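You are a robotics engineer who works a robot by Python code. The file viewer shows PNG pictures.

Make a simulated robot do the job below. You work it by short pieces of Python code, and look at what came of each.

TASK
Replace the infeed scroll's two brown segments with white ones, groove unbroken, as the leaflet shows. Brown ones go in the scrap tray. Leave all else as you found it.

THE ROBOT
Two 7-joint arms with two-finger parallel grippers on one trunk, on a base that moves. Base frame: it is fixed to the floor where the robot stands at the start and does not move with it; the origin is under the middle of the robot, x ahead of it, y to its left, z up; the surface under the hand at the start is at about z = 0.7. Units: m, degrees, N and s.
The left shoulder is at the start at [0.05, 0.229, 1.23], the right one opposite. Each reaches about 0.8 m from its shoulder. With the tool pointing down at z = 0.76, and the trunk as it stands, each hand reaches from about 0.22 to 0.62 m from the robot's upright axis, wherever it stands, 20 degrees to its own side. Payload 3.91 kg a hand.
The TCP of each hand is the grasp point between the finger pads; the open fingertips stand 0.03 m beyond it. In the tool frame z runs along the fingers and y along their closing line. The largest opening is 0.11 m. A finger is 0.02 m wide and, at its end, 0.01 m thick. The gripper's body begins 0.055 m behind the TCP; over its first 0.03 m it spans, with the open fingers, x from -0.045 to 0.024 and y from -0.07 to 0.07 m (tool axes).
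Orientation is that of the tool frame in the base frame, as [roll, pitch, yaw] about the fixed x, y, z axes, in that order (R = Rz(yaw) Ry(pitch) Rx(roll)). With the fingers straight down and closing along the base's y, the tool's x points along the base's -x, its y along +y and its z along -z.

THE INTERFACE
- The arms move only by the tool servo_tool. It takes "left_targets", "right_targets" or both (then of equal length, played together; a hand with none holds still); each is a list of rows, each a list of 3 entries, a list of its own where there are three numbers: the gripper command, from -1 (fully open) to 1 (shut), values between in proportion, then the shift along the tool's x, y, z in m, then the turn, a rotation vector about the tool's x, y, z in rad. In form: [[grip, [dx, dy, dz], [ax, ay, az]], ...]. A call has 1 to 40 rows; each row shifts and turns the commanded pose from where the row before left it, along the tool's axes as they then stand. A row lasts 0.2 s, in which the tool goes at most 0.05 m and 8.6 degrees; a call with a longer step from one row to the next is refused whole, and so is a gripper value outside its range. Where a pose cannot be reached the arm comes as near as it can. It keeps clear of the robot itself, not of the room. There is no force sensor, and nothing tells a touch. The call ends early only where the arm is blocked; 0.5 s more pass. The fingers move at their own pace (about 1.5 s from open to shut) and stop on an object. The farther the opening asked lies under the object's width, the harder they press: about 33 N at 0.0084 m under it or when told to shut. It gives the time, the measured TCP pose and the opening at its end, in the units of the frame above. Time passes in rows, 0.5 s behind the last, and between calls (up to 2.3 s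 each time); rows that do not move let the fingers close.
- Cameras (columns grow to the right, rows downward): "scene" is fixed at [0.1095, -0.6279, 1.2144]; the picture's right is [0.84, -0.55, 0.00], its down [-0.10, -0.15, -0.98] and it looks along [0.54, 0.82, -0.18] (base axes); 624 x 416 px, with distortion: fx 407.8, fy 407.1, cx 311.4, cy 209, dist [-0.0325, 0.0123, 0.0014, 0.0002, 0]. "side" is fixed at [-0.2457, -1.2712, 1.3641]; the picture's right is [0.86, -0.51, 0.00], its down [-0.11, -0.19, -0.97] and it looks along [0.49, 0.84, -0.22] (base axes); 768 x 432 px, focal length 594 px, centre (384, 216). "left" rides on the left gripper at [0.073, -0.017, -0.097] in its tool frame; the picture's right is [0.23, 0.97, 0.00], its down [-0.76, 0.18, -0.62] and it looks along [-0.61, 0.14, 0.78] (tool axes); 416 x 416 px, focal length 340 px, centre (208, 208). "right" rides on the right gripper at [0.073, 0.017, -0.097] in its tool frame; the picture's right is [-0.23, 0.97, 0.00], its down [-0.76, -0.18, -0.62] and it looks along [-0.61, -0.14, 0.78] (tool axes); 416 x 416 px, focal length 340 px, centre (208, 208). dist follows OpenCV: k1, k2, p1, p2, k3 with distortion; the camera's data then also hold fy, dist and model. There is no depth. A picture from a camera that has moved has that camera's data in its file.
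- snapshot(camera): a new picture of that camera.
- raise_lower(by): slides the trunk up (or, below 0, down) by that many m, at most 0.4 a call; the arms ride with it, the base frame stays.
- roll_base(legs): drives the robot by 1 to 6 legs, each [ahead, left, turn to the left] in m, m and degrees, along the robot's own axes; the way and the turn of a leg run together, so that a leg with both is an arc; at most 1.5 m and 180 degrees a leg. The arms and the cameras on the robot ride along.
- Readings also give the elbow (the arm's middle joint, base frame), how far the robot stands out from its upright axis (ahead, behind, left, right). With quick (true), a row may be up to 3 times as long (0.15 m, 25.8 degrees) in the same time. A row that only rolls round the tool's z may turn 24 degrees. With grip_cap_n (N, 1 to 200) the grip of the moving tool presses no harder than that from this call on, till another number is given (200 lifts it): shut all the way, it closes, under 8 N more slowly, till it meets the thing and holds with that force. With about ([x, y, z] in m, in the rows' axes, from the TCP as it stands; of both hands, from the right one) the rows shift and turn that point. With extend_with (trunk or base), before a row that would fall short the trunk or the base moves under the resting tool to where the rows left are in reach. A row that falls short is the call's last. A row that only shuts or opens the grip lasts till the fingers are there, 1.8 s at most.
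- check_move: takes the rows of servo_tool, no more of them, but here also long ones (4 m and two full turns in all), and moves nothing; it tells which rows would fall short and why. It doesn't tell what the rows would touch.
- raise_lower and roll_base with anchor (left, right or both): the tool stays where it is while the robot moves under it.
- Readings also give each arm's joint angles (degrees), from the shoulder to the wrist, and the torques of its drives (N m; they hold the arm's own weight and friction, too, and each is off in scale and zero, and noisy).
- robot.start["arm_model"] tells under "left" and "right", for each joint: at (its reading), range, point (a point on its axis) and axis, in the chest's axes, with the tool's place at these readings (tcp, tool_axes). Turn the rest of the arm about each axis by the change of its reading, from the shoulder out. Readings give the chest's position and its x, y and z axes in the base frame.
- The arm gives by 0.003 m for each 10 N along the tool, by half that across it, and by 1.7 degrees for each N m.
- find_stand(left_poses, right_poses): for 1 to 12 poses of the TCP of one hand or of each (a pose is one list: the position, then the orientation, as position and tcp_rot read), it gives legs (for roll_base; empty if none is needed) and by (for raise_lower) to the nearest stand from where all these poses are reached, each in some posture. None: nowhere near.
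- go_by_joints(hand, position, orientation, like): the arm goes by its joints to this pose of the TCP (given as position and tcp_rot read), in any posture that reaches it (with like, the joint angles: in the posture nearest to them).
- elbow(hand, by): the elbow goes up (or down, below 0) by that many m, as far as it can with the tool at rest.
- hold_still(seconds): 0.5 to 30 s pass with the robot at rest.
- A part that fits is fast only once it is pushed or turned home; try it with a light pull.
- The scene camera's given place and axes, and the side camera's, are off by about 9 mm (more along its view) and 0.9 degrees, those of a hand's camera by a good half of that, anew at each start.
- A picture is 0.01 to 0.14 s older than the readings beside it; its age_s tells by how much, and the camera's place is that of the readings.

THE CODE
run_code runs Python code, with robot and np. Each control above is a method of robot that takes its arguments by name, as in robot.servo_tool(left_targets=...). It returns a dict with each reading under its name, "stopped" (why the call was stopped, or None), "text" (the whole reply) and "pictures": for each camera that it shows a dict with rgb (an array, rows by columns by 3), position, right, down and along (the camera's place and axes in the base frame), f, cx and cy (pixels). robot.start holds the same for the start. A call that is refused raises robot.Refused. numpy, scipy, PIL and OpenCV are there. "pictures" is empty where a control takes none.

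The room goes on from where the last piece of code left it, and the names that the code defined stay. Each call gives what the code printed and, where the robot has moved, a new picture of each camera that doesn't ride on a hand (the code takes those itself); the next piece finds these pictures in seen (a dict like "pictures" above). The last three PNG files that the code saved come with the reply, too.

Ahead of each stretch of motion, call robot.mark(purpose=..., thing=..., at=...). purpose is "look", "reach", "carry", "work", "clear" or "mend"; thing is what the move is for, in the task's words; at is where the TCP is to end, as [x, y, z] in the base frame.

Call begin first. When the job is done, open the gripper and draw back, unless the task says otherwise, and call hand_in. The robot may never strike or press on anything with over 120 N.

Request:
begin()

```text
The code runs in /workdir/runs/start0.
time_s: 0.0
left_position: [0.3648, 0.2011, 1.288]
left_tcp_rot: [-180.0, 0.0, -179.9]
left_grip_width: 0.11
left_joint angles: [146.3, 44.9, -113.2, 105.2, 131.3, -98.8, 55.5]
left_joint torques: [8.84, -3.04, 4.81, -2.37, 0.02, 0.01, 0.1]
left_elbow: [0.1853, 0.4352, 1.4165]
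right_position: [0.3348, -0.1106, 1.2199]
right_tcp_rot: [-180.0, -0.1, -179.9]
right_grip_width: 0.1098
right_joint angles: [124.5, 37.4, -92.6, 116.2, -57.3, 94.4, -100.5]
right_joint torques: [9.77, -0.2, 5.09, -2.68, 0.06, -0.07, -0.05]
right_elbow: [0.2639, -0.4019, 1.3741]
trunk travel left (down, up): [-0.45, 0.053]
robot x, y, heading: [-0.0019, -0.0015, 0.0]
stands out: [0.412, 0.295, 0.505, 0.46]
chest position: [0.0011, 0.0003, 1.2313]
chest axes: [[1.0, 0.0, 0.0], [0.0, 1.0, 0.0], [0.0, 0.0, 1.0]]
at 0 s; pictures: scene, side
```

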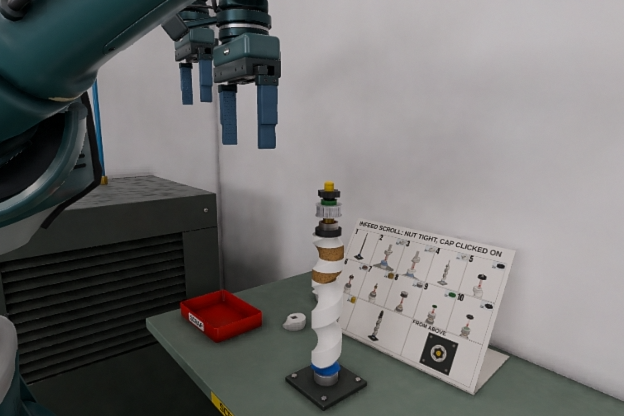

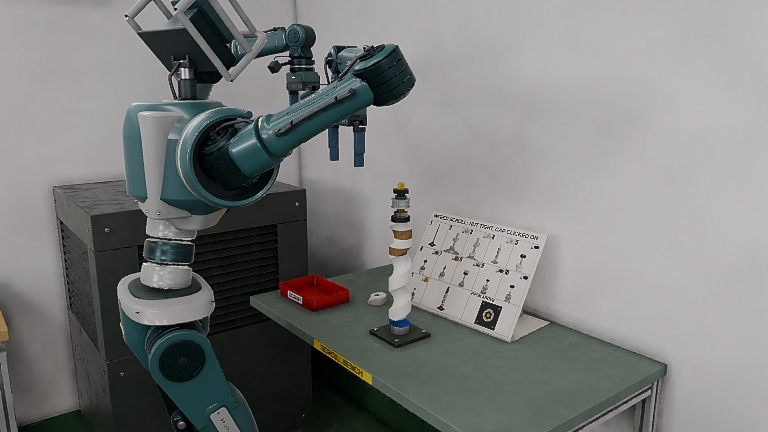

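```python
from PIL import Image
import json
print(robot.start.keys())
print({k:v for k,v in robot.start.items() if k not in('pictures','text')})
P={}
for c in ['scene','side','left','right']:
    r=robot.snapshot(camera=c)
    p=r['pictures'][c]; P[c]=p
    print(c,{k:v for k,v in p.items() if k!='rgb'})
def up(p,box,s,name):
    im=Image.fromarray(np.asarray(p['rgb']).astype('uint8'))
    if box: im=im.crop(box)
    im=im.resize((int(im.width*s),int(im.height*s)),Image.LANCZOS); im.save(name); return im
up(P['scene'],(330,205,530,405),5,'a.png')
up(P['left'],None,2,'l.png')
up(P['right'],None,2,'r.png')
```

```text
dict_keys(['stopped', 'text', 'time_s', 'left_position', 'left_tcp_rot', 'left_grip_width', 'left_joint angles', 'left_joint torques', 'left_elbow', 'right_position', 'right_tcp_rot', 'right_grip_width', 'right_joint angles', 'right_joint torques', 'right_elbow', 'trunk travel left (down, up)', 'robot x, y, heading', 'stands out', 'chest position', 'chest axes', 'pictures', 'arm_model'])
{'stopped': None, 'time_s': 0.0, 'left_position': [0.3648, 0.2011, 1.288], 'left_tcp_rot': [-180.0, 0.0, -179.9], 'left_grip_width': 0.11, 'left_joint angles': [146.3, 44.9, -113.2, 105.2, 131.3, -98.8, 55.5], 'left_joint torques': [8.84, -3.04, 4.81, -2.37, 0.02, 0.01, 0.1], 'left_elbow': [0.1853, 0.4352, 1.4165], 'right_position': [0.3348, -0.1106, 1.2199], 'right_tcp_rot': [-180.0, -0.1, -179.9], 'right_grip_width': 0.1098, 'right_joint angles': [124.5, 37.4, -92.6, 116.2, -57.3, 94.4, -100.5], 'right_joint torques': [9.77, -0.2, 5.09, -2.68, 0.06, -0.07, -0.05], 'right_elbow': [0.2639, -0.4019, 1.3741], 'trunk travel left (down, up)': [-0.45, 0.053], 'robot x, y, heading': [-0.0019, -0.0015, 0.0], 'stands out': [0.412, 0.295, 0.505, 0.46], 'chest position': [0.0011, 0.0003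, 1.2313], 'chest axes': [[1.0, 0.0, 0.0], [0.0, 1.0, 0.0], [0.0, 0.0, 1.0]], 'arm_model': {'left': {'at': [146.27, 44.91, -113.2, 105.23, 131.33, -98.85, 55.52], 'range': [[-66.0, 170.0], [-23.0, 147.0], [-147.0, 147.0], [2.0, 144.0], [-164.0, 164.0], [-115.0, 115.0], [-172.0, 172.0]], 'point': [[0.05, 0.1646, 0.0], [0.05, 0.229, 0.0], [0.0866, 0.2947, 0.0548], [0.1857, 0.4348, 0.189], [0.2507, 0.3669, 0.2169], [0.3651, 0.201, 0.2485], [0.3651, 0.201, 0.1935]], 'axis': [[0.0, -1.0, 0.0], [-0.8316, 0.0, 0.5553], [-0.3933, -0.706, -0.589], [0.6099, 0.2791, -0.7417], [-0.5606, 0.8135, -0.1549], [-0.8234, -0.5674, -0.0003], [-0.0008, 0.0007, 1.0]], 'slides': [False, False, False, False, False, False, False], 'tcp': [0.3652, 0.2009, 0.0585], 'tool_axes': [[-1.0, -0.0017, -0.0008], [-0.0017, 1.0, -0.0007], [0.0008, -0.0007, -1.0]]}, 'right': {'at': [124.52, 37.43, -92.57, 116.23, -57.25, 94.39, -100.52], 'range': [[-66.0, 170.0], [-23.0, 147.0], [-147.0, 147.0], [2.0, 144.0], [-164.0, 164.0], [-115.0, 115.0], [-172.0, 172.0]], 'point': [[0.05, -0.1646, 0.0], [0.05, -0.229, 0.0], [0.1109, -0.2855, 0.0419], [0.2634, -0.4015, 0.1457], [0.2972, -0.3113, 0.1638], [0.3344, -0.1113, 0.1794], [0.3344, -0.1113, 0.1244]], 'axis': [[0.0, -1.0, 0.0], [0.5667, 0.0, -0.8239], [0.6543, -0.6077, 0.45], [-0.5437, 0.0355, 0.8385], [0.1822, 0.9803, 0.0766], [-0.9832, 0.1828, -0.0001], [0.0001, 0.0, -1.0]], 'slides': [False, False, False, False, False, False, False], 'tcp': [0.3344, -0.1113, -0.0106], 'tool_axes': [[-1.0, 0.0002, -0.0001], [0.0002, 1.0, 0.0], [0.0001, 0.0, -1.0]]}}}
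scene {'position': array([ 0.1095, -0.6279,  1.2144]), 'right': array([ 0.8382, -0.5454,  0.    ]), 'down': array([-0.1004, -0.1542, -0.9829]), 'along': array([ 0.5361,  0.8238, -0.184 ]), 'f': 407.8, 'cx': 311.4, 'cy': 209.0, 'fy': 407.1, 'dist': array([-0.0325,  0.0123,  0.0014,  0.0002,  0.    ]), 'model': 'radial', 'age_s': 0.043}
side {'position': array([-0.2457, -1.2712,  1.3641]), 'right': array([ 0.862, -0.507,  0.   ]), 'down': array([-0.1139, -0.1936, -0.9745]), 'along': array([ 0.494 ,  0.84  , -0.2246]), 'f': 593.5, 'cx': 384.0, 'cy': 216.0, 'age_s': 0.043}
left {'position': array([0.292 , 0.1816, 1.386 ]), 'right': array([-2.292e-01,  9.734e-01, -5.000e-04]), 'down': array([0.7599, 0.1792, 0.6248]), 'along': array([ 0.6083,  0.1428, -0.7808]), 'f': 340.3, 'cx': 208.0, 'cy': 208.0, 'age_s': 0.03}
right {'position': array([ 0.2626, -0.0943,  1.3158]), 'right': array([ 2.278e-01,  9.737e-01, -3.000e-04]), 'down': array([ 0.761 , -0.1779,  0.624 ]), 'along': array([ 0.6075, -0.1424, -0.7815]), 'f': 340.3, 'cx': 208.0, 'cy': 208.0, 'age_s': 0.017}
at 0 s; pictures: a.png, l.png, r.png
```

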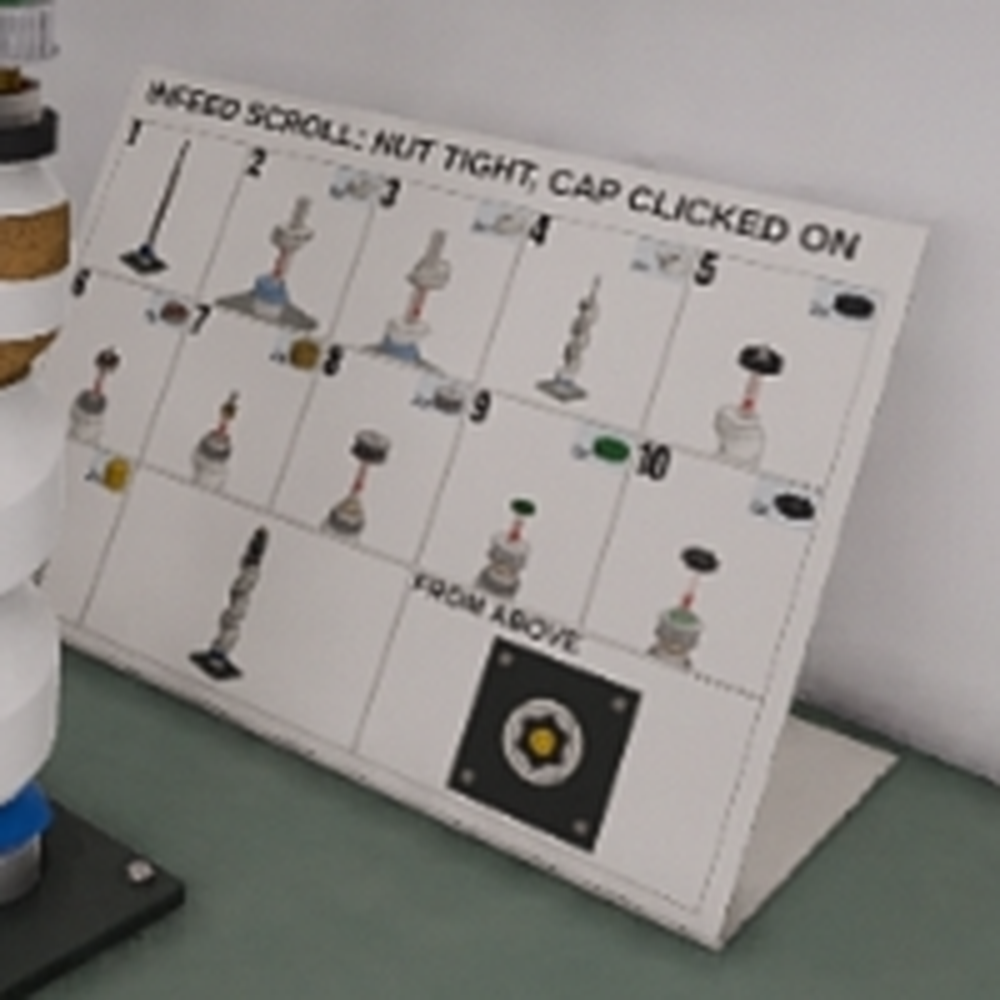

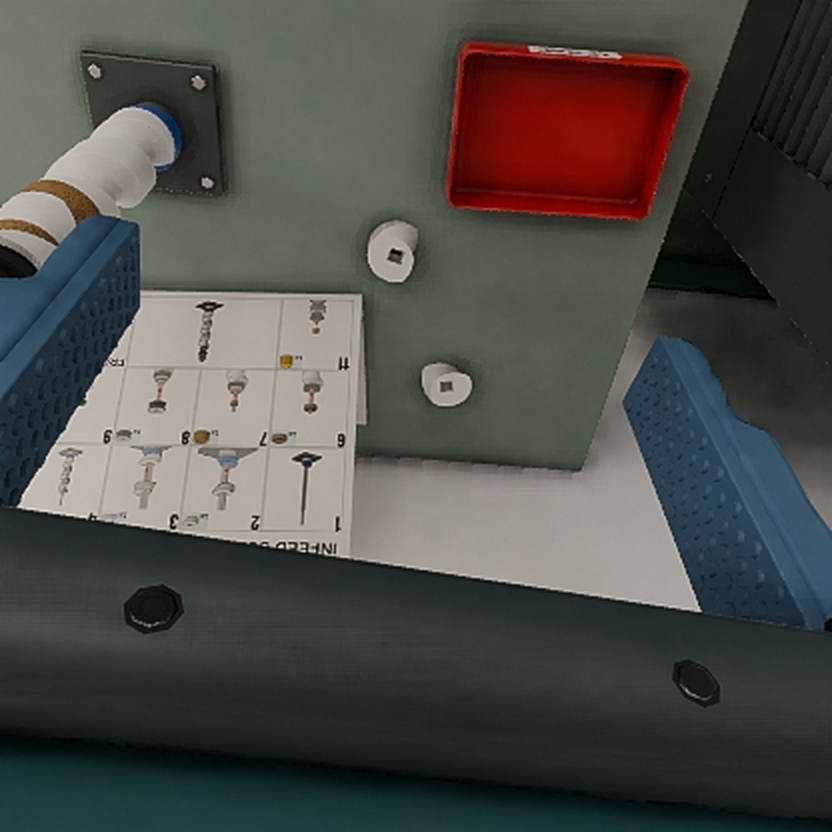

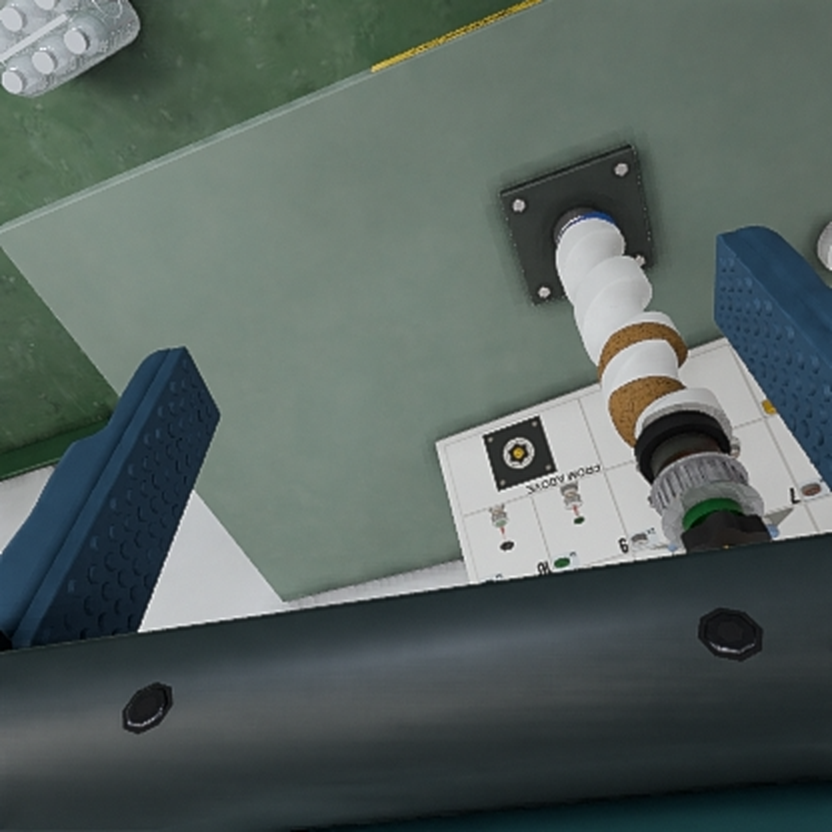

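```python
up(P['scene'],(280,170,380,300),8,'a.png')
up(P['scene'],(270,280,380,416),7,'b.png')
up(P['side'],(360,170,450,350),6,'c.png')
```

```text
at 0 s; pictures: a.png, b.png, c.png
```

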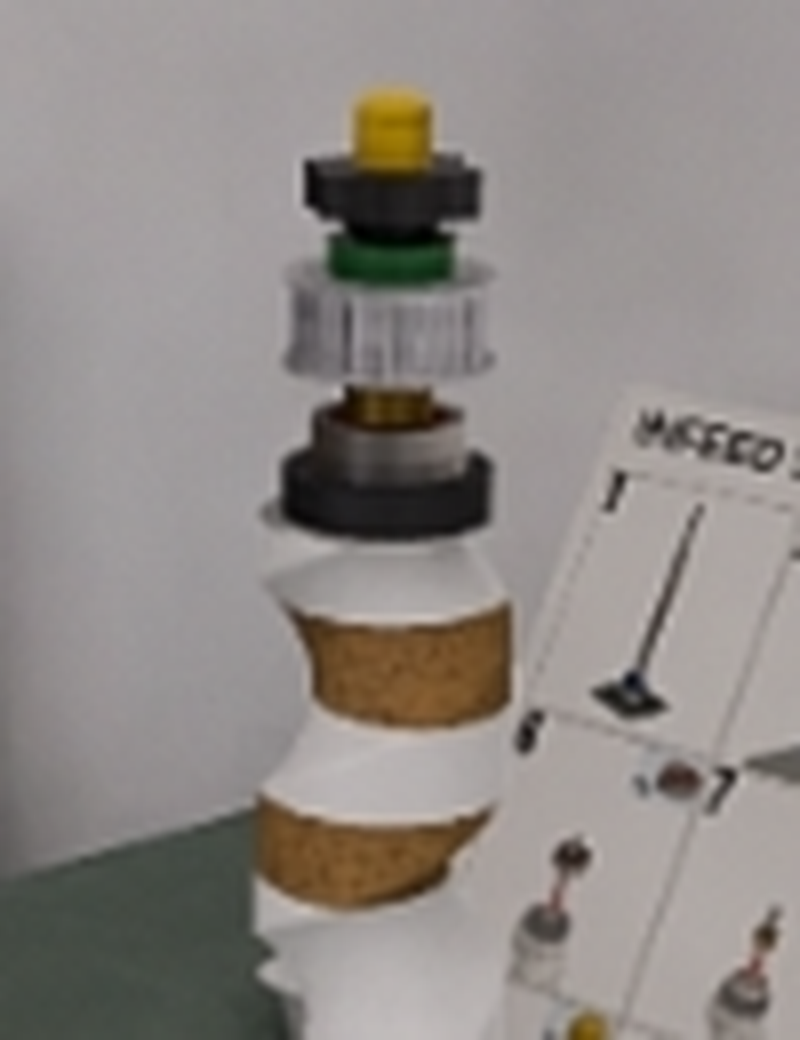

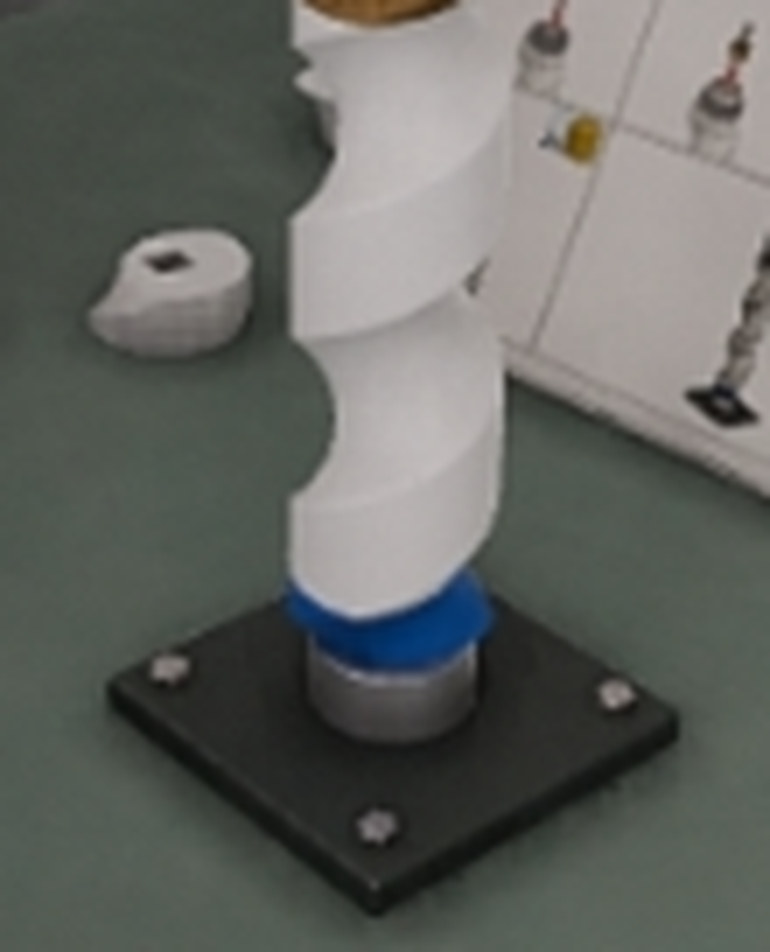

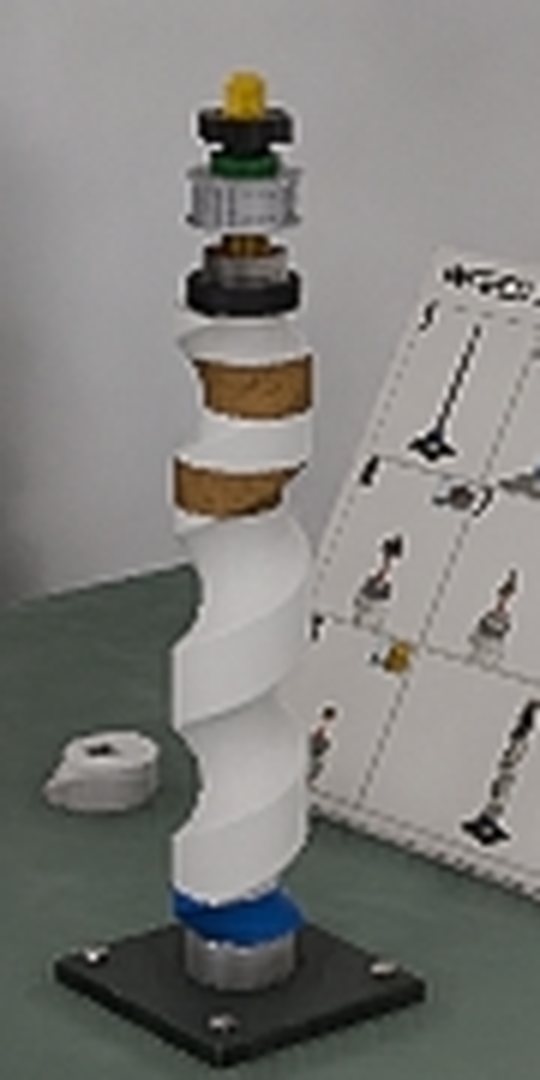

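```python
im=up(P['left'],(0,135,200,285),6,'a.png'); im.rotate(180).save('a.png')
im=up(P['left'],(165,95,255,215),8,'b.png')
im=up(P['right'],(200,140,416,300),5,'c.png'); im.rotate(180).save('c.png')
```

```text
at 0 s; pictures: a.png, b.png, c.png
```

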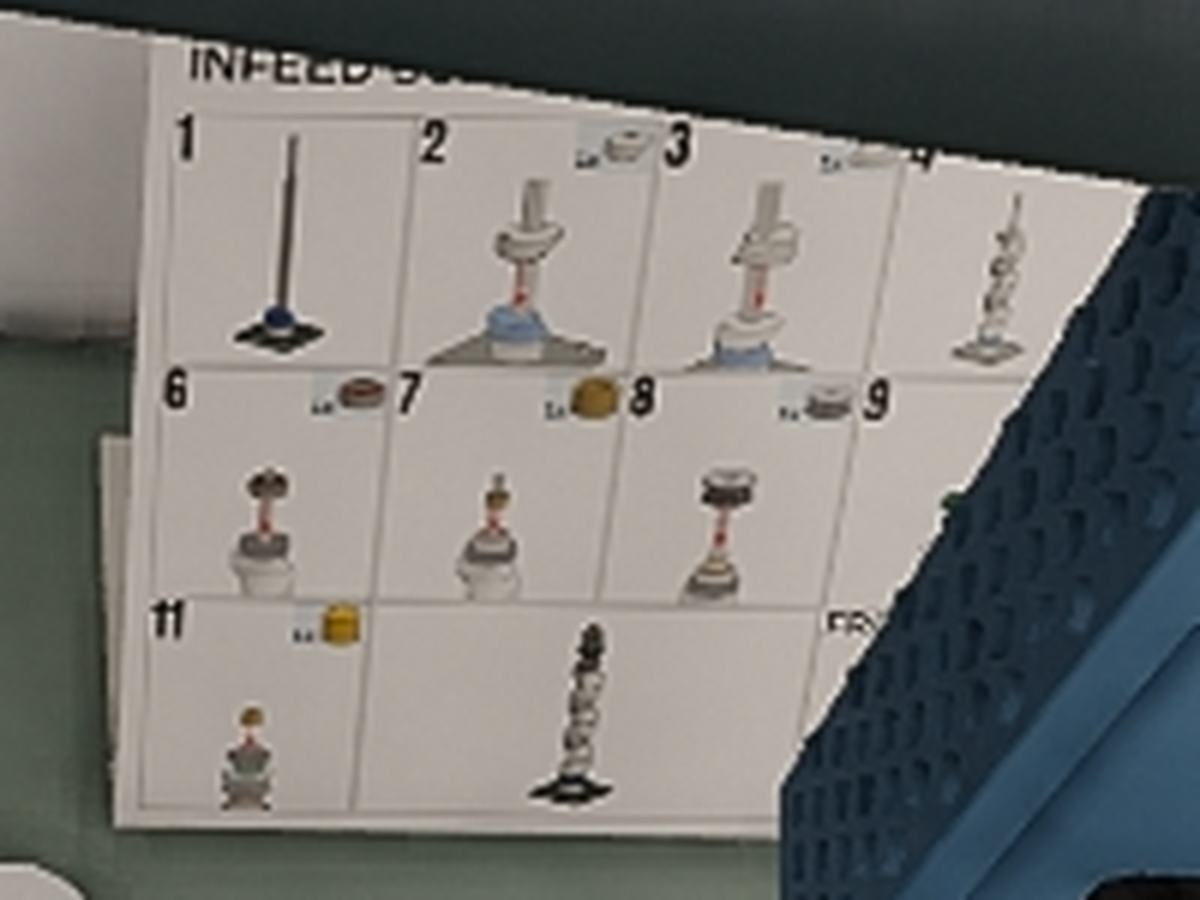

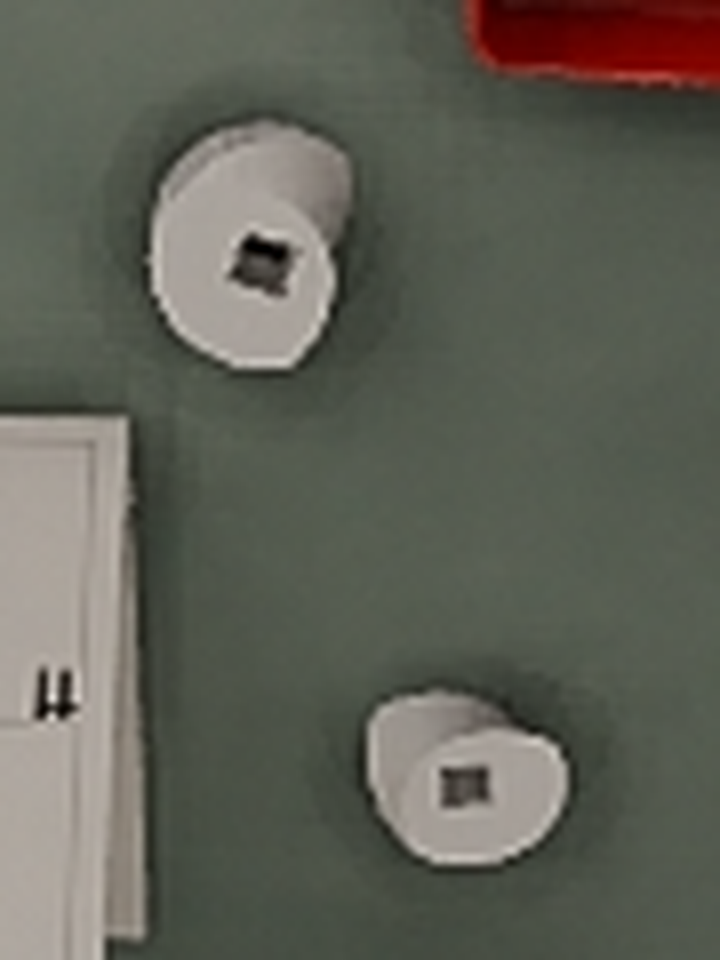

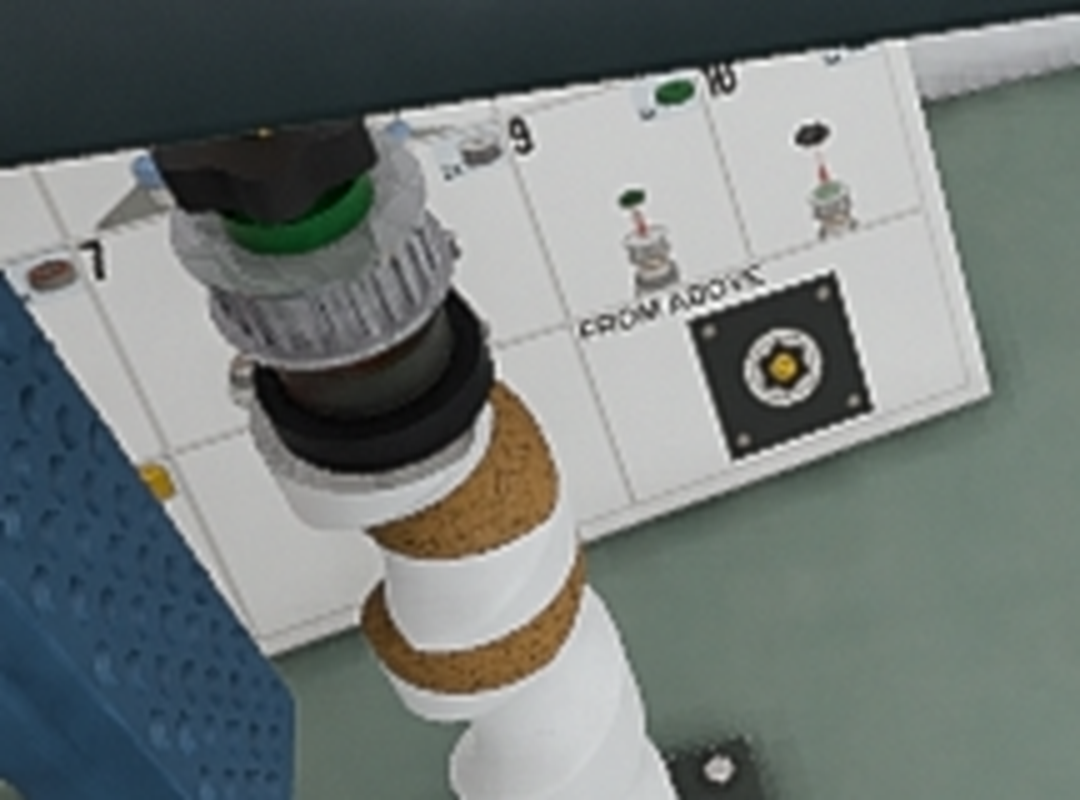

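```python
import cv2
from scipy.spatial.transform import Rotation as Rot
np.set_printoptions(precision=4,suppress=True,linewidth=160)
def camR(p): 
    R=np.array([p['right'],p['down'],p['along']]).T
    u,s,vt=np.linalg.svd(R); return u@vt
def Kof(p): return np.array([[p['f'],0,p['cx']],[0,p.get('fy',p['f']),p['cy']],[0,0,1.]])
def ray(p,uv):
    d=p.get('dist',None)
    if d is not None:
        xy=cv2.undistortPoints(np.array([[uv]],float),Kof(p),np.array(d,float))[0,0]
    else: xy=((uv[0]-p['cx'])/p['f'],(uv[1]-p['cy'])/p['f'])
    v=camR(p)@np.array([xy[0],xy[1],1.]); return np.array(p['position']),v/np.linalg.norm(v)
def proj(p,X):
    X=np.atleast_2d(np.array(X,float)); c=(X-np.array(p['position']))@camR(p)
    d=p.get('dist',np.zeros(5))
    uv,_=cv2.projectPoints(c.reshape(-1,1,3),np.zeros(3),np.zeros(3),Kof(p),np.array(d,float))
    return uv.reshape(-1,2)
def tri(obs):
    A=np.zeros((3,3));b=np.zeros(3)
    for p,uv in obs:
        o,v=ray(p,uv);M=np.eye(3)-np.outer(v,v);A+=M;b+=M@o
    X=np.linalg.solve(A,b)
    return X,[proj(p,X)[0]-uv for p,uv in obs]
def onz(p,uv,z):
    o,v=ray(p,uv); return o+v*(z-o[2])/v[2]
# bolts
sc=lambda x,y:(270+x/7,280+y/7); sd=lambda x,y:(360+x/6,170+y/6)
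b_near=[(P['scene'],sc(377,826)),(P['side'],sd(222,1021)),(P['right'],(518/2,205/2))]
b_left=[(P['scene'],sc(170,667)),(P['side'],sd(95,957)),(P['right'],(622/2,169/2))]
b_right=[(P['scene'],sc(616,692)),(P['side'],sd(383,969)),(P['right'],(544/2,292/2))]
for b in (b_near,b_left,b_right): print(tri(b))
print('left cam bolts',[onz(P['left'],(u/2,v/2),0.713) for u,v in [(95,71),(198,83),(207,182)]])
print('right cam bolts',[onz(P['right'],(u/2,v/2),0.713) for u,v in [(518,205),(622,169),(544,292),(639,261)]])
print('spares',onz(P['left'],(165+263/8,95+265/8),0.722),onz(P['left'],(165+466/8,95+787/8),0.722))
print('tray',[onz(P['left'],(u/2,v/2),0.74) for u,v in [(462,42),(690,62),(648,220),(446,205)]])
print('leaflet',[onz(P['left'],(u/2,v/2),0.70) for u,v in [(362,294),(367,425),(582,470)]],onz(P['right'],(437/2,441/2),0.7))
print('table',[onz(P['right'],(u/2,v/2),0.70) for u,v in [(0,232),(540,5),(285,600)]])
```

```text
(array([ 0.5119, -0.0554,  0.7082]), [array([0.5783, 2.4964]), array([ 1.1172, -2.0192]), array([ 1.0184, -2.1233])])
(array([0.5021, 0.0394, 0.706 ]), [array([0.5338, 3.5263]), array([ 0.8925, -2.5659]), array([ 1.3674, -1.8041])])
(array([ 0.6063, -0.0423,  0.7073]), [array([0.1599, 2.6363]), array([ 1.462 , -2.3856]), array([ 0.9261, -2.047 ])])
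left cam bolts [array([ 0.4951, -0.0681,  0.713 ]), array([0.484 , 0.0226, 0.713 ]), array([0.5742, 0.0344, 0.713 ])]
right cam bolts [array([ 0.5135, -0.058 ,  0.713 ]), array([0.502 , 0.0354, 0.713 ]), array([ 0.6072, -0.045 ,  0.713 ]), array([0.5947, 0.0474, 0.713 ])]
spares [0.6047 0.233  0.722 ] [0.7568 0.3285 0.722 ]
tray [array([0.3927, 0.2449, 0.74  ]), array([0.3625, 0.4395, 0.74  ]), array([0.5013, 0.466 , 0.74  ]), array([0.5324, 0.2679, 0.74  ])]
leaflet [array([0.6687, 0.2073, 0.7   ]), array([0.8558, 0.2483, 0.7   ]), array([0.8667, 0.5516, 0.7   ])] [ 0.7842 -0.1908  0.7   ]
table [array([ 0.4328, -0.5412,  0.7   ]), array([ 0.3633, -0.0186,  0.7   ]), array([ 1.0358, -0.4741,  0.7   ])]
at 0 s; pictures: none, as the robot has not moved
```

```python
ax=np.array([0.552,-0.005])
def onaxis(p,uv,ax,r=0):
    o,v=ray(p,uv); n=np.r_[ax-o[:2],0]; D=np.linalg.norm(n); n/=D
    t=(D-r)/(v@n); X=o+t*v
    return X
sa=lambda x,y:(280+x/8-0.5,170+y/8-0.5)
for nm,(xl,xr,yl),(yt,yb) in [('cap',(352,434,135),(112,172)),('nut',(305,483,185),(178,228)),('green',(328,456,255),(250,287)),('pulley',(282,497,320),(292,388)),('brass',(345,433,405),(390,428)),('bearing',(312,466,440),(433,482)),('collar',(279,495,490),(492,540)),('white',(258,512,560),(545,625)),('brown',(310,513,660),(625,730)),('white2',(258,505,780),(730,825)),('brown2',(256,497,830),(825,910))]:
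    L=onaxis(P['scene'],sa(xl,yl),ax);R=onaxis(P['scene'],sa(xr,yl),ax);d=np.linalg.norm(L-R)
    xm=(xl+xr)/2
    print(nm,'dia %.4f'%d,'top %.4f bot %.4f'%(onaxis(P['scene'],sa(xm,yt),ax,d/2)[2],onaxis(P['scene'],sa(xm,yb),ax,d/2)[2]),(L+R)/2)
print(onaxis(P['scene'],sc(390,742),ax,0.022),onaxis(P['scene'],sc(390,672),ax,0.022))
print(robot.start['text'])
```

```text
cap dia 0.0193 top 1.1216 bot 1.1075 [ 0.5531 -0.0058  1.115 ]
nut dia 0.0420 top 1.1077 bot 1.0961 [ 0.5533 -0.0059  1.103 ]
green dia 0.0303 top 1.0900 bot 1.0812 [ 0.5531 -0.0058  1.0862]
pulley dia 0.0512 top 1.0819 bot 1.0593 [ 0.5527 -0.0055  1.0705]
brass dia 0.0210 top 1.0557 bot 1.0465 [ 0.5527 -0.0055  1.0498]
bearing dia 0.0369 top 1.0471 bot 1.0353 [ 0.5527 -0.0055  1.0412]
collar dia 0.0519 top 1.0347 bot 1.0232 [ 0.5524 -0.0053  1.0288]
white dia 0.0613 top 1.0232 bot 1.0040 [ 0.5521 -0.0051  1.0114]
brown dia 0.0492 top 1.0023 bot 0.9766 [ 0.5575 -0.0089  0.9864]
white2 dia 0.0604 top 0.9783 bot 0.9549 [ 0.5518 -0.0048  0.9558]
brown2 dia 0.0591 top 0.9547 bot 0.9335 [ 0.5508 -0.0042  0.9429]
[ 0.5382 -0.0222  0.7108] [ 0.5381 -0.0221  0.7333]
time_s: 0.0
left_position: [0.3648, 0.2011, 1.288]
left_tcp_rot: [-180.0, 0.0, -179.9]
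left_grip_width: 0.11
left_joint angles: [146.3, 44.9, -113.2, 105.2, 131.3, -98.8, 55.5]
left_joint torques: [8.84, -3.04, 4.81, -2.37, 0.02, 0.01, 0.1]
left_elbow: [0.1853, 0.4352, 1.4165]
right_position: [0.3348, -0.1106, 1.2199]
right_tcp_rot: [-180.0, -0.1, -179.9]
right_grip_width: 0.1098
right_joint angles: [124.5, 37.4, -92.6, 116.2, -57.3, 94.4, -100.5]
right_joint torques: [9.77, -0.2, 5.09, -2.68, 0.06, -0.07, -0.05]
right_elbow: [0.2639, -0.4019, 1.3741]
trunk travel left (down, up): [-0.45, 0.053]
robot x, y, heading: [-0.0019, -0.0015, 0.0]
stands out: [0.412, 0.295, 0.505, 0.46]
chest position: [0.0011, 0.0003, 1.2313]
chest axes: [[1.0, 0.0, 0.0], [0.0, 1.0, 0.0], [0.0, 0.0, 1.0]]
at 0 s; pictures: none, as the robot has not moved
```

```python
up(P['scene'],(140,0,320,170),6,'a.png')
up(P['side'],(230,0,430,180),5,'b.png')
# average several frames of the leaflet to beat the grain
acc=[np.asarray(robot.snapshot(camera='scene')['pictures']['scene']['rgb']).astype(float) for i in range(12)]
m=np.mean(acc,0); print(np.std(acc,0).mean())
S0=dict(P['scene']); S0['rgb']=m
up(S0,(335,215,520,400),6,'c.png')
```

```text
0.714759713187504
at 0 s; pictures: a.png, b.png, c.png
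```

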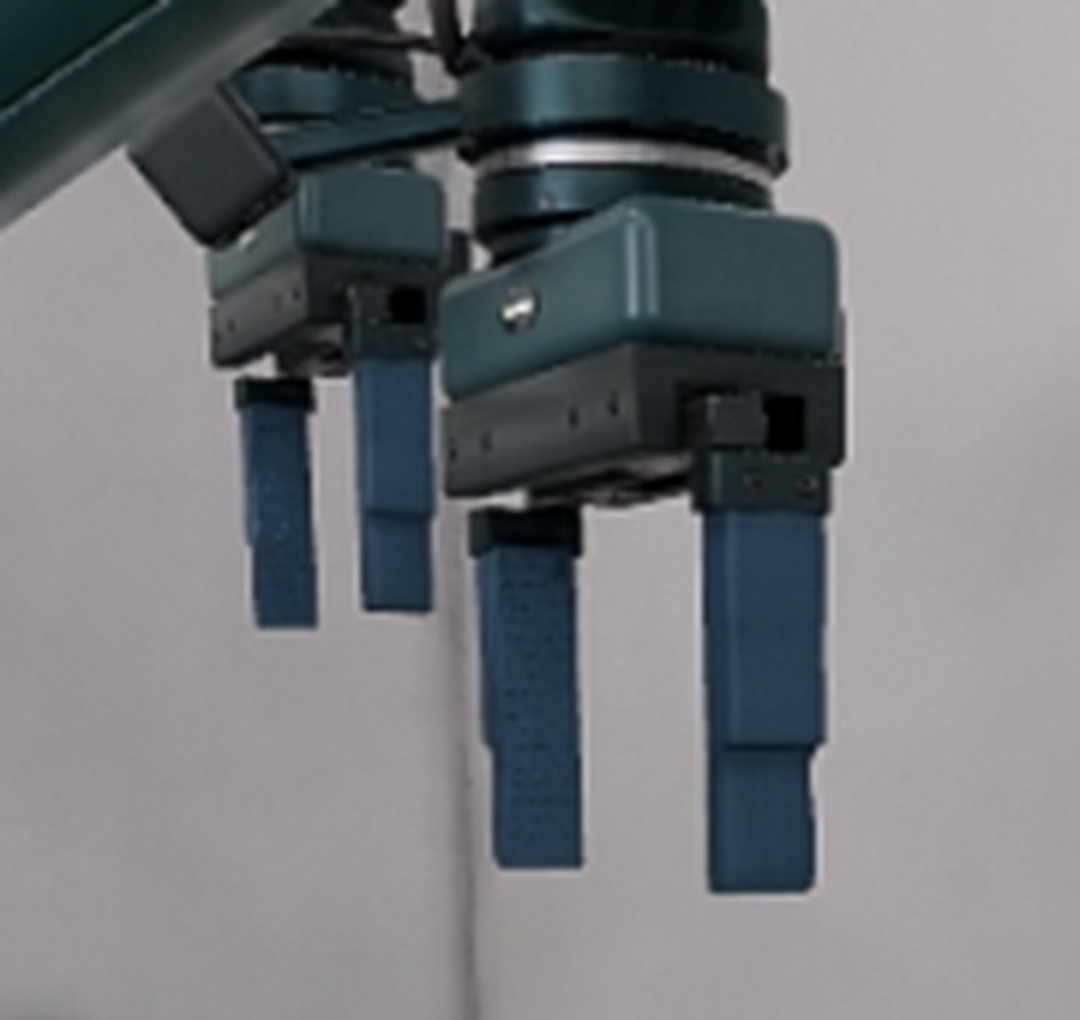

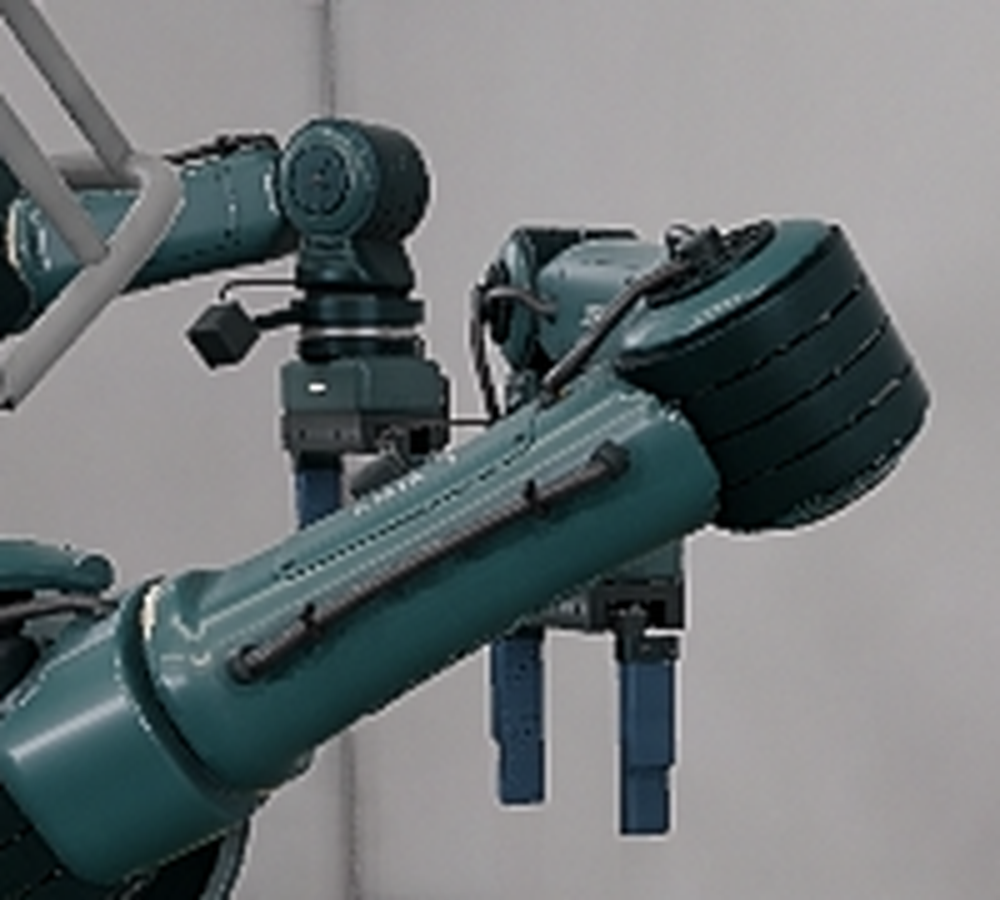

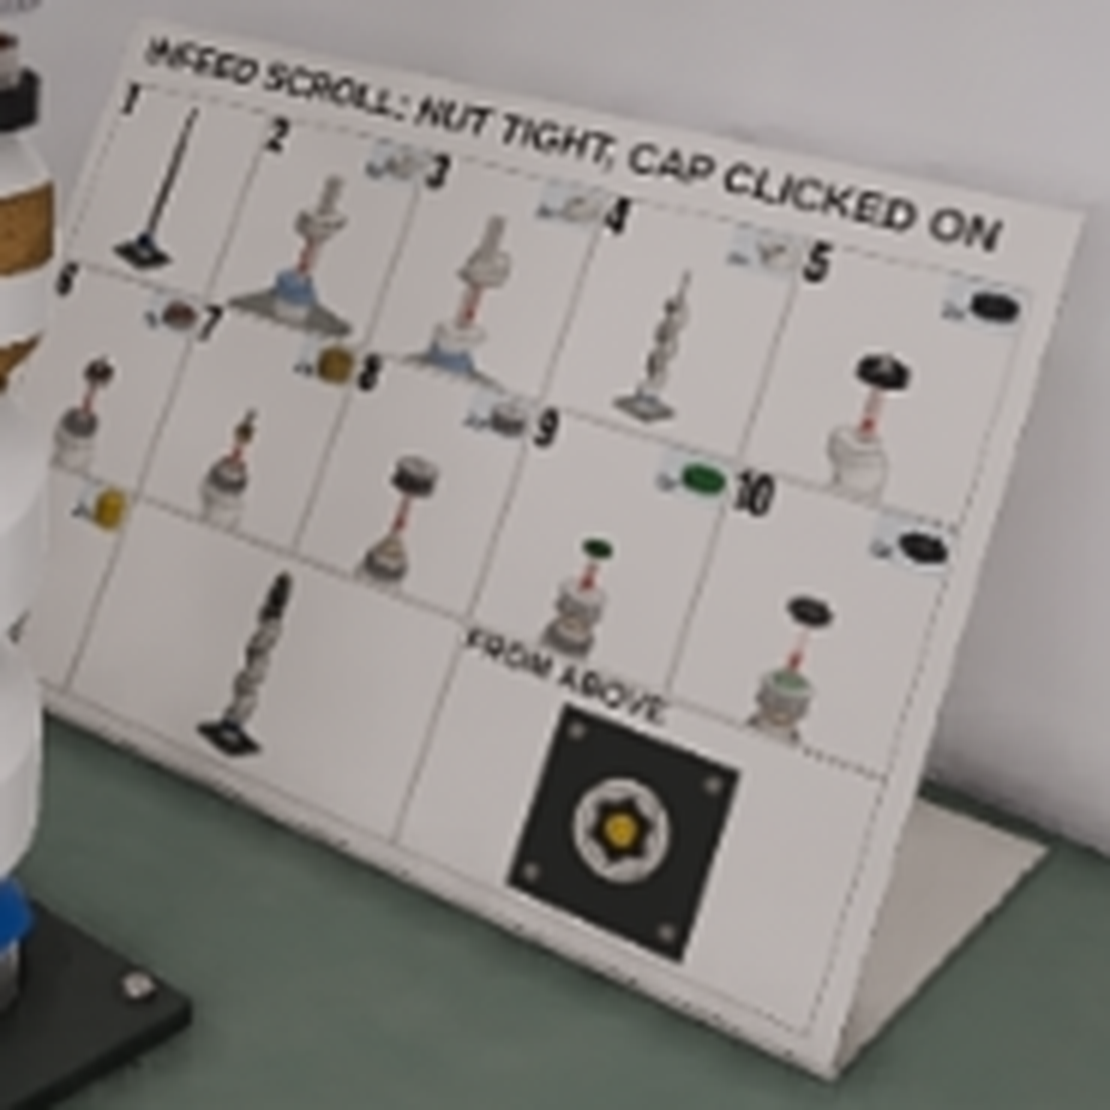

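```python
from scipy.optimize import least_squares
from scipy.interpolate import CubicSpline, PchipInterpolator
AM=robot.start['arm_model']
def fk(h,q,chest=np.array([0,0,1.23]),pts=False):
    m=AM[h]; R=np.eye(3); t=np.zeros(3); J=[]
    for i in range(7):
        a=np.array(m['axis'][i]);a=a/np.linalg.norm(a);p=np.array(m['point'][i])
        J.append(R@p+t+chest)
        Ri=Rot.from_rotvec(a*np.radians(q[i]-m['at'][i])).as_matrix()
        t=R@(p-Ri@p)+t; R=R@Ri
    T=np.array(m['tool_axes']).T; u,s,vt=np.linalg.svd(T); T=u@vt
    out=(R@np.array(m['tcp'])+t+chest,R@T)
    return out+(np.array(J),) if pts else out
def ik(h,p,R,q0,dz=0,w=0.002):
    rg=np.array(AM[h]['range']);ch=np.array([0,0,1.23+dz])
    q0=np.clip(q0,rg[:,0]+1.1,rg[:,1]-1.1)
    def f(q):
        pp,RR=fk(h,q,ch); return np.r_[(pp-p)*100,Rot.from_matrix(RR@R.T).as_rotvec()*20,w*(q-q0)]
    s=least_squares(f,q0,bounds=(rg[:,0]+1,rg[:,1]-1)); return s.x,np.linalg.norm(s.fun[:6])
def Rz(d): return Rot.from_euler('z',d,degrees=True).as_matrix()
def ori(head,a=90):
    # fingers point a degrees below the horizon toward heading head; camera on top (for a=90: camera on the 'head' side)
    a=np.radians(a); z=np.array([np.cos(a),0,-np.sin(a)]);x=np.array([np.sin(a),0,np.cos(a)])
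    return Rz(head)@np.array([x,np.cross(z,x),z]).T
def eul(R): return Rot.from_matrix(R).as_euler('xyz',degrees=True)
print(ori(180),eul(ori(180)))
st=robot.start
for h in('left','right'):
    print(h,fk(h,st[h+'_joint angles'])[0],st[h+'_position'],P[h]['position'])
    print(ori(180).T@camR(P[h]))
qR=np.array(st['right_joint angles']);qL=np.array(st['left_joint angles'])
for hd in (180,135,90,45,0):
    print('R top',hd,*ik('right',np.array([0.552,-0.005,1.14]),ori(hd),qR+np.array([0,0,0,0,0,0,180-hd])))
for pt in [(0.47,-0.15,0.73),(0.48,-0.25,0.73),(0.49,-0.35,0.73),(0.55,-0.25,0.73)]:
    print('R tab',pt,*ik('right',np.array(pt),ori(90),qR+np.array([-60,0,0,0,0,0,90])))
```

```text
[[-1.  0. -0.]
 [ 0.  1.  0.]
 [ 0.  0. -1.]] [180.   0. 180.]
left [0.3655 0.2008 1.2888] [0.3648, 0.2011, 1.288] [0.292  0.1816 1.386 ]
[[ 0.2292 -0.7599 -0.6083]
 [ 0.9734  0.1792  0.1428]
 [ 0.0005 -0.6248  0.7808]]
right [ 0.3347 -0.1113  1.2192] [0.3348, -0.1106, 1.2199] [ 0.2626 -0.0943  1.3158]
[[-0.2278 -0.761  -0.6075]
 [ 0.9737 -0.1779 -0.1424]
 [ 0.0003 -0.6239  0.7815]]
R top 180 [ 107.3167    2.9604 -102.1823   55.3991  -69.4809   90.8723 -129.2511] 0.002309502528865785
R top 135 [ 107.3171    2.9628 -102.1822   55.4026  -69.4811   90.8719  -84.2502] 0.0023092279016185824
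R top 90 [ 107.3177    2.965  -102.182    55.4072  -69.4811   90.8713  -39.2479] 0.002308832686103087
R top 45 [ 107.3181    2.9659 -102.1817   55.4105  -69.481    90.8708    5.7544] 0.0023085478954173737
R top 0 [ 107.3181    2.9648 -102.1815   55.4103  -69.4809   90.8708   50.7554] 0.002308543311694546
R tab (0.47, -0.15, 0.73) [  63.4007   23.4227 -107.8483   68.0636 -105.1384   55.6124  -36.6828] 0.0009615687668941252
R tab (0.48, -0.25, 0.73) [  62.8467   34.242  -106.0091   67.1079 -101.2598   53.1186  -50.082 ] 0.0011051886131519498
R tab (0.49, -0.35, 0.73) [  61.3271   40.8916 -103.2499   58.5633  -93.3141   51.5679  -68.5417] 0.001781881984455762
R tab (0.55, -0.25, 0.73) [  63.1274   20.5398 -105.2048   38.8327  -87.4935   55.0782  -69.0267] 0.0037278332404338936
at 0 s; pictures: none, as the robot has not moved
```

```python
# state: x,y,z,heading,pitch,opening
CMD={'right':np.array([0.3350,-0.1110,1.2195,180,90,0.11]),'left':np.array([0.3652,0.2003,1.2886,180,90,0.11])}
LOG=[]; PIC=[]
def traj(h,wps,sm=0.5):
    # wps: list of (state6 (None keeps), v m/s[, deg/s])
    S=[CMD[h].copy()];T=[0.]
    for wp in wps:
        s=np.array([S[-1][i] if v is None else v for i,v in enumerate(wp[0])],float)
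        v=wp[1] if len(wp)>1 else 0.2; om=wp[2] if len(wp)>2 else 38
        d=s-S[-1]
        t=max(np.linalg.norm(d[:3])/v,np.hypot(d[3],d[4])/om,1e-3)
        if len(wp)>3: t=max(t,wp[3])
        S.append(s);T.append(T[-1]+t)
    S=np.array(S);T=np.array(T)
    n=max(1,int(np.ceil((T[-1]+sm)/0.2-1e-6))); k=(T[-1]+sm)/n
    out=[]
    for i in range(1,n+1):
        tt=i*k-np.linspace(0,sm,21)
        out.append([np.interp(tt,T,S[:,j]).mean() for j in range(6)])
    out=np.array(out); out[-1]=S[-1]
    return out
def torows(s0,tr):
    rows=[];p=s0[:3];R=ori(s0[3],s0[4])
    for s in tr:
        R2=ori(s[3],s[4]); 
        rows.append([float(np.clip(1-2*s[5]/0.11,-1,1)),[float(x) for x in R.T@(s[:3]-p)],[float(x) for x in Rot.from_matrix(R.T@R2).as_rotvec()]])
        p=s[:3];R=R2
    return rows
def show(r,hs=('left','right')):
    for h in hs:
        s=CMD[h]; Rm=Rot.from_euler('xyz',r[h+'_tcp_rot'],degrees=True).as_matrix()
        print(h,'cmd',s,'| err mm',np.round((np.array(r[h+'_position'])-s[:3])*1000,1),'deg',np.round(np.degrees(Rot.from_matrix(Rm@ori(s[3],s[4]).T).as_rotvec()),2),'w',r[h+'_grip_width'])
        print('   q',r[h+'_joint angles'],'tq',r[h+'_joint torques'])
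    print('   t',r['time_s'],'chest',r['chest position'],'stopped',r['stopped'])
def go(right=None,left=None,sm=0.5,check=False,quiet=False,**kw):
    global LAST
    tr={h:traj(h,w,sm) for h,w in(('right',right),('left',left)) if w is not None}
    n=max(len(t) for t in tr.values())
    for h in tr: tr[h]=np.vstack([tr[h]]+[tr[h][-1:]]*(n-len(tr[h])))
    if check:
        step=max(1,int(np.ceil(n/40))); idx=list(range(n-1,-1,-step))[::-1]
        r=robot.check_move(**{h+'_targets':torows(CMD[h],tr[h][idx]) for h in tr}); print(n,'rows;',r['text']); return r
    for i in range(0,n,40):
        r=robot.servo_tool(**{h+'_targets':torows(CMD[h],tr[h][i:i+40]) for h in tr},**kw)
        for h in tr: CMD[h]=tr[h][i:i+40][-1].copy()
        LAST=r; LOG.append(({h:CMD[h].copy() for h in CMD},{k:v for k,v in r.items() if k!='pictures'}))
        if r['stopped']:
            print('STOPPED',r['text']); show(r); raise RuntimeError('stopped')
    if not quiet: show(r,list(tr))
    return r
def snap(c,n=1):
    rs=[robot.snapshot(camera=c) for i in range(n)]
    p=dict(rs[-1]['pictures'][c]); p['rgb']=np.mean([np.asarray(r['pictures'][c]['rgb'],float) for r in rs],0)
    p['cam']=c; p['cmd']={h:CMD[h].copy() for h in CMD}; p['read']={k:v for k,v in rs[-1].items() if k!='pictures'}
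    p['id']=len(PIC); PIC.append(p); return p
N=None
r0=snap('right',3); l0=snap('left',3); s0=snap('scene',3); d0=snap('side',3)
robot.mark(purpose='reach',thing='yellow cap',at=[0.552,-0.005,1.142])
r=go(right=[([0.47,-0.045,1.205,160,90,0.11],0.2)])
print(r['text'])
r1=snap('right',3); up(r1,None,2.5,'r.png')
```

```text
right cmd [  0.47   -0.045   1.205 160.     90.      0.11 ] | err mm [ 0.2  0.4 -0.3] deg [ 0.03  0.09 -0.  ] w 0.1098
   q [117.8, 17.4, -99.0, 81.6, -63.7, 93.7, -97.1] tq [14.07, 2.16, 5.57, -1.96, 0.11, -0.05, -0.01]
   t 1.9 chest [0.0004, -0.0011, 1.2285] stopped None
time_s: 1.9
left_position: [0.3649, 0.2012, 1.288]
left_tcp_rot: [-180.0, 0.1, -179.9]
left_grip_width: 0.11
left_joint angles: [146.3, 44.8, -113.2, 105.1, 131.4, -99.0, 55.5]
left_joint torques: [8.74, -2.87, 4.5, -2.66, 0.06, -0.04, 0.09]
left_elbow: [0.187, 0.436, 1.4197]
right_position: [0.4702, -0.0446, 1.2047]
right_tcp_rot: [180.0, -0.1, 160.0]
right_grip_width: 0.1098
right_joint angles: [117.8, 17.4, -99.0, 81.6, -63.7, 93.7, -97.1]
right_joint torques: [14.07, 2.16, 5.57, -1.96, 0.11, -0.05, -0.01]
right_elbow: [0.318, -0.3027, 1.3638]
right joints allow a turn about the tool's z of: [290.0, -80.0]
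trunk travel left (down, up): [-0.45, 0.053]
robot x, y, heading: [-0.0019, -0.0015, 0.0]
stands out: [0.518, 0.295, 0.505, 0.368]
chest position: [0.0004, -0.0011, 1.2285]
chest axes: [[1.0, 0.0, -0.0001], [0.0, 1.0, -0.0002], [0.0001, 0.0002, 1.0]]
at 2 s; pictures: scene, side, r.png
```

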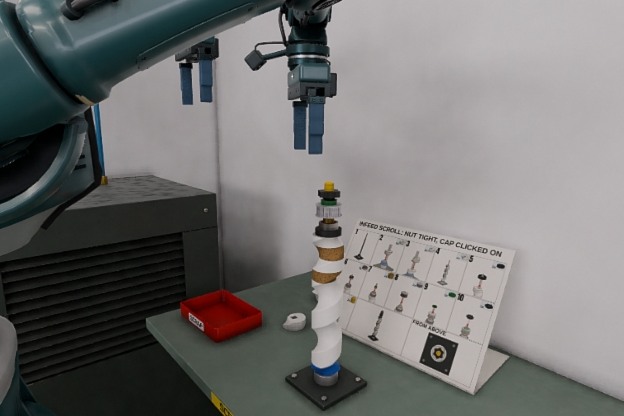

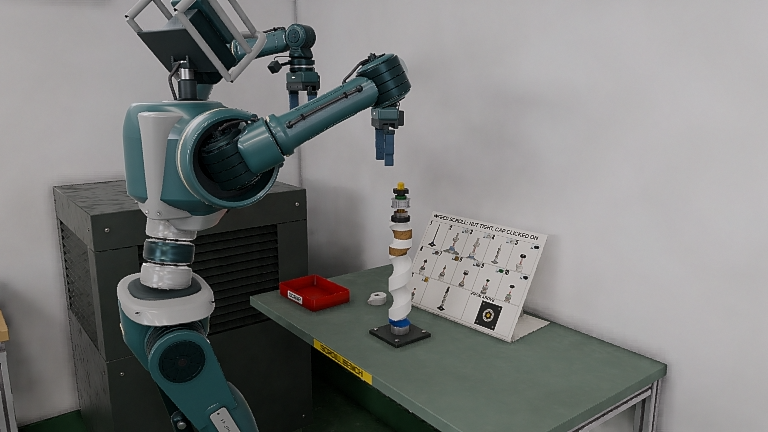

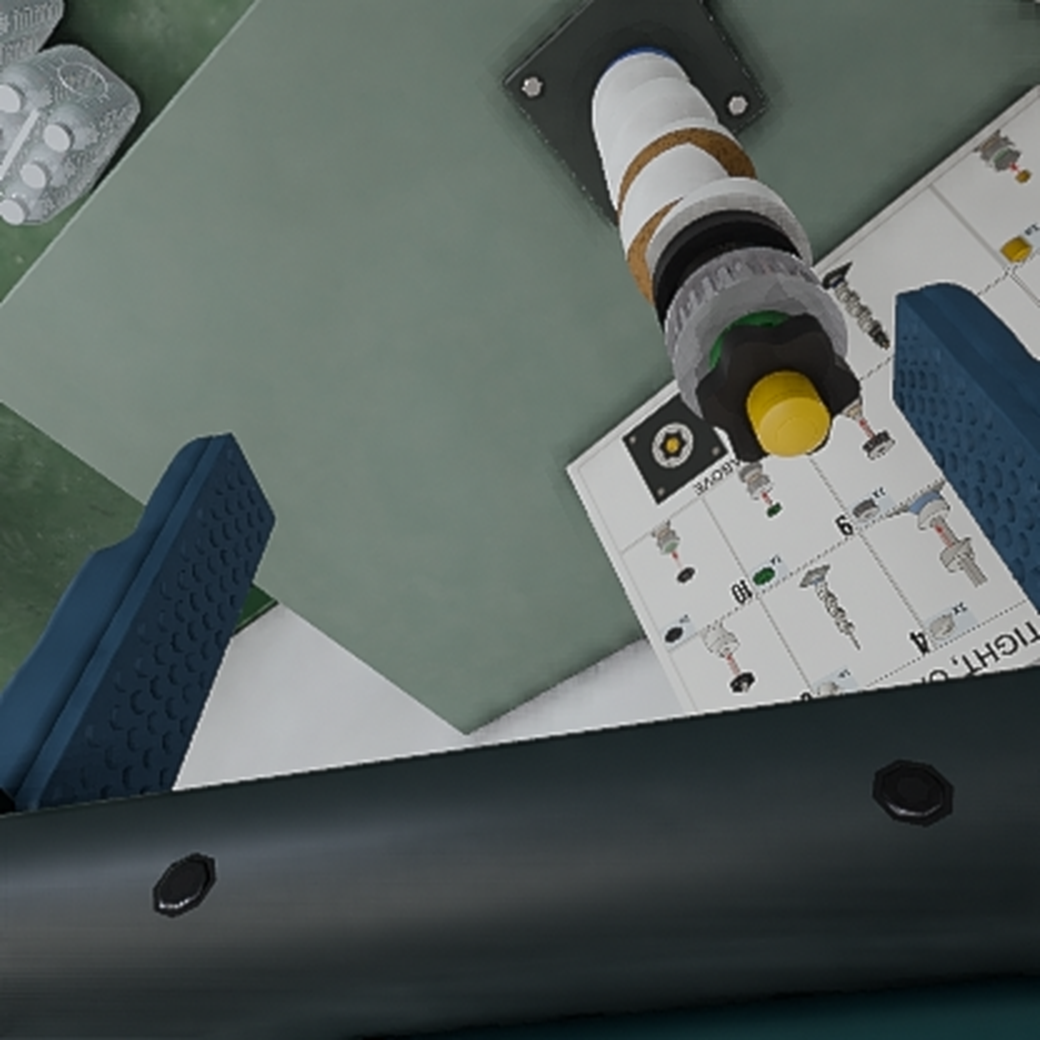

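```python
s1=snap('scene',3); d1=snap('side',3)
r=go(right=[([0.545,-0.008,1.180,100,90,0.06],0.2,40)])
r2=snap('right',3); s2=snap('scene',3); d2=snap('side',3); up(r2,None,2.5,'r.png')
```

```text
right cmd [  0.545  -0.008   1.18  100.     90.      0.06 ] | err mm [-0.8  0.1 -0.3] deg [ 0.02 -0.1   0.  ] w 0.0594
   q [114.5, 2.4, -107.7, 55.1, -60.8, 91.5, -50.9] tq [14.81, 1.75, 4.86, -2.57, 0.07, -0.02, -0.01]
   t 4.5 chest [0.0007, -0.0001, 1.2299] stopped None
at 5 s; pictures: scene, side, r.png
```

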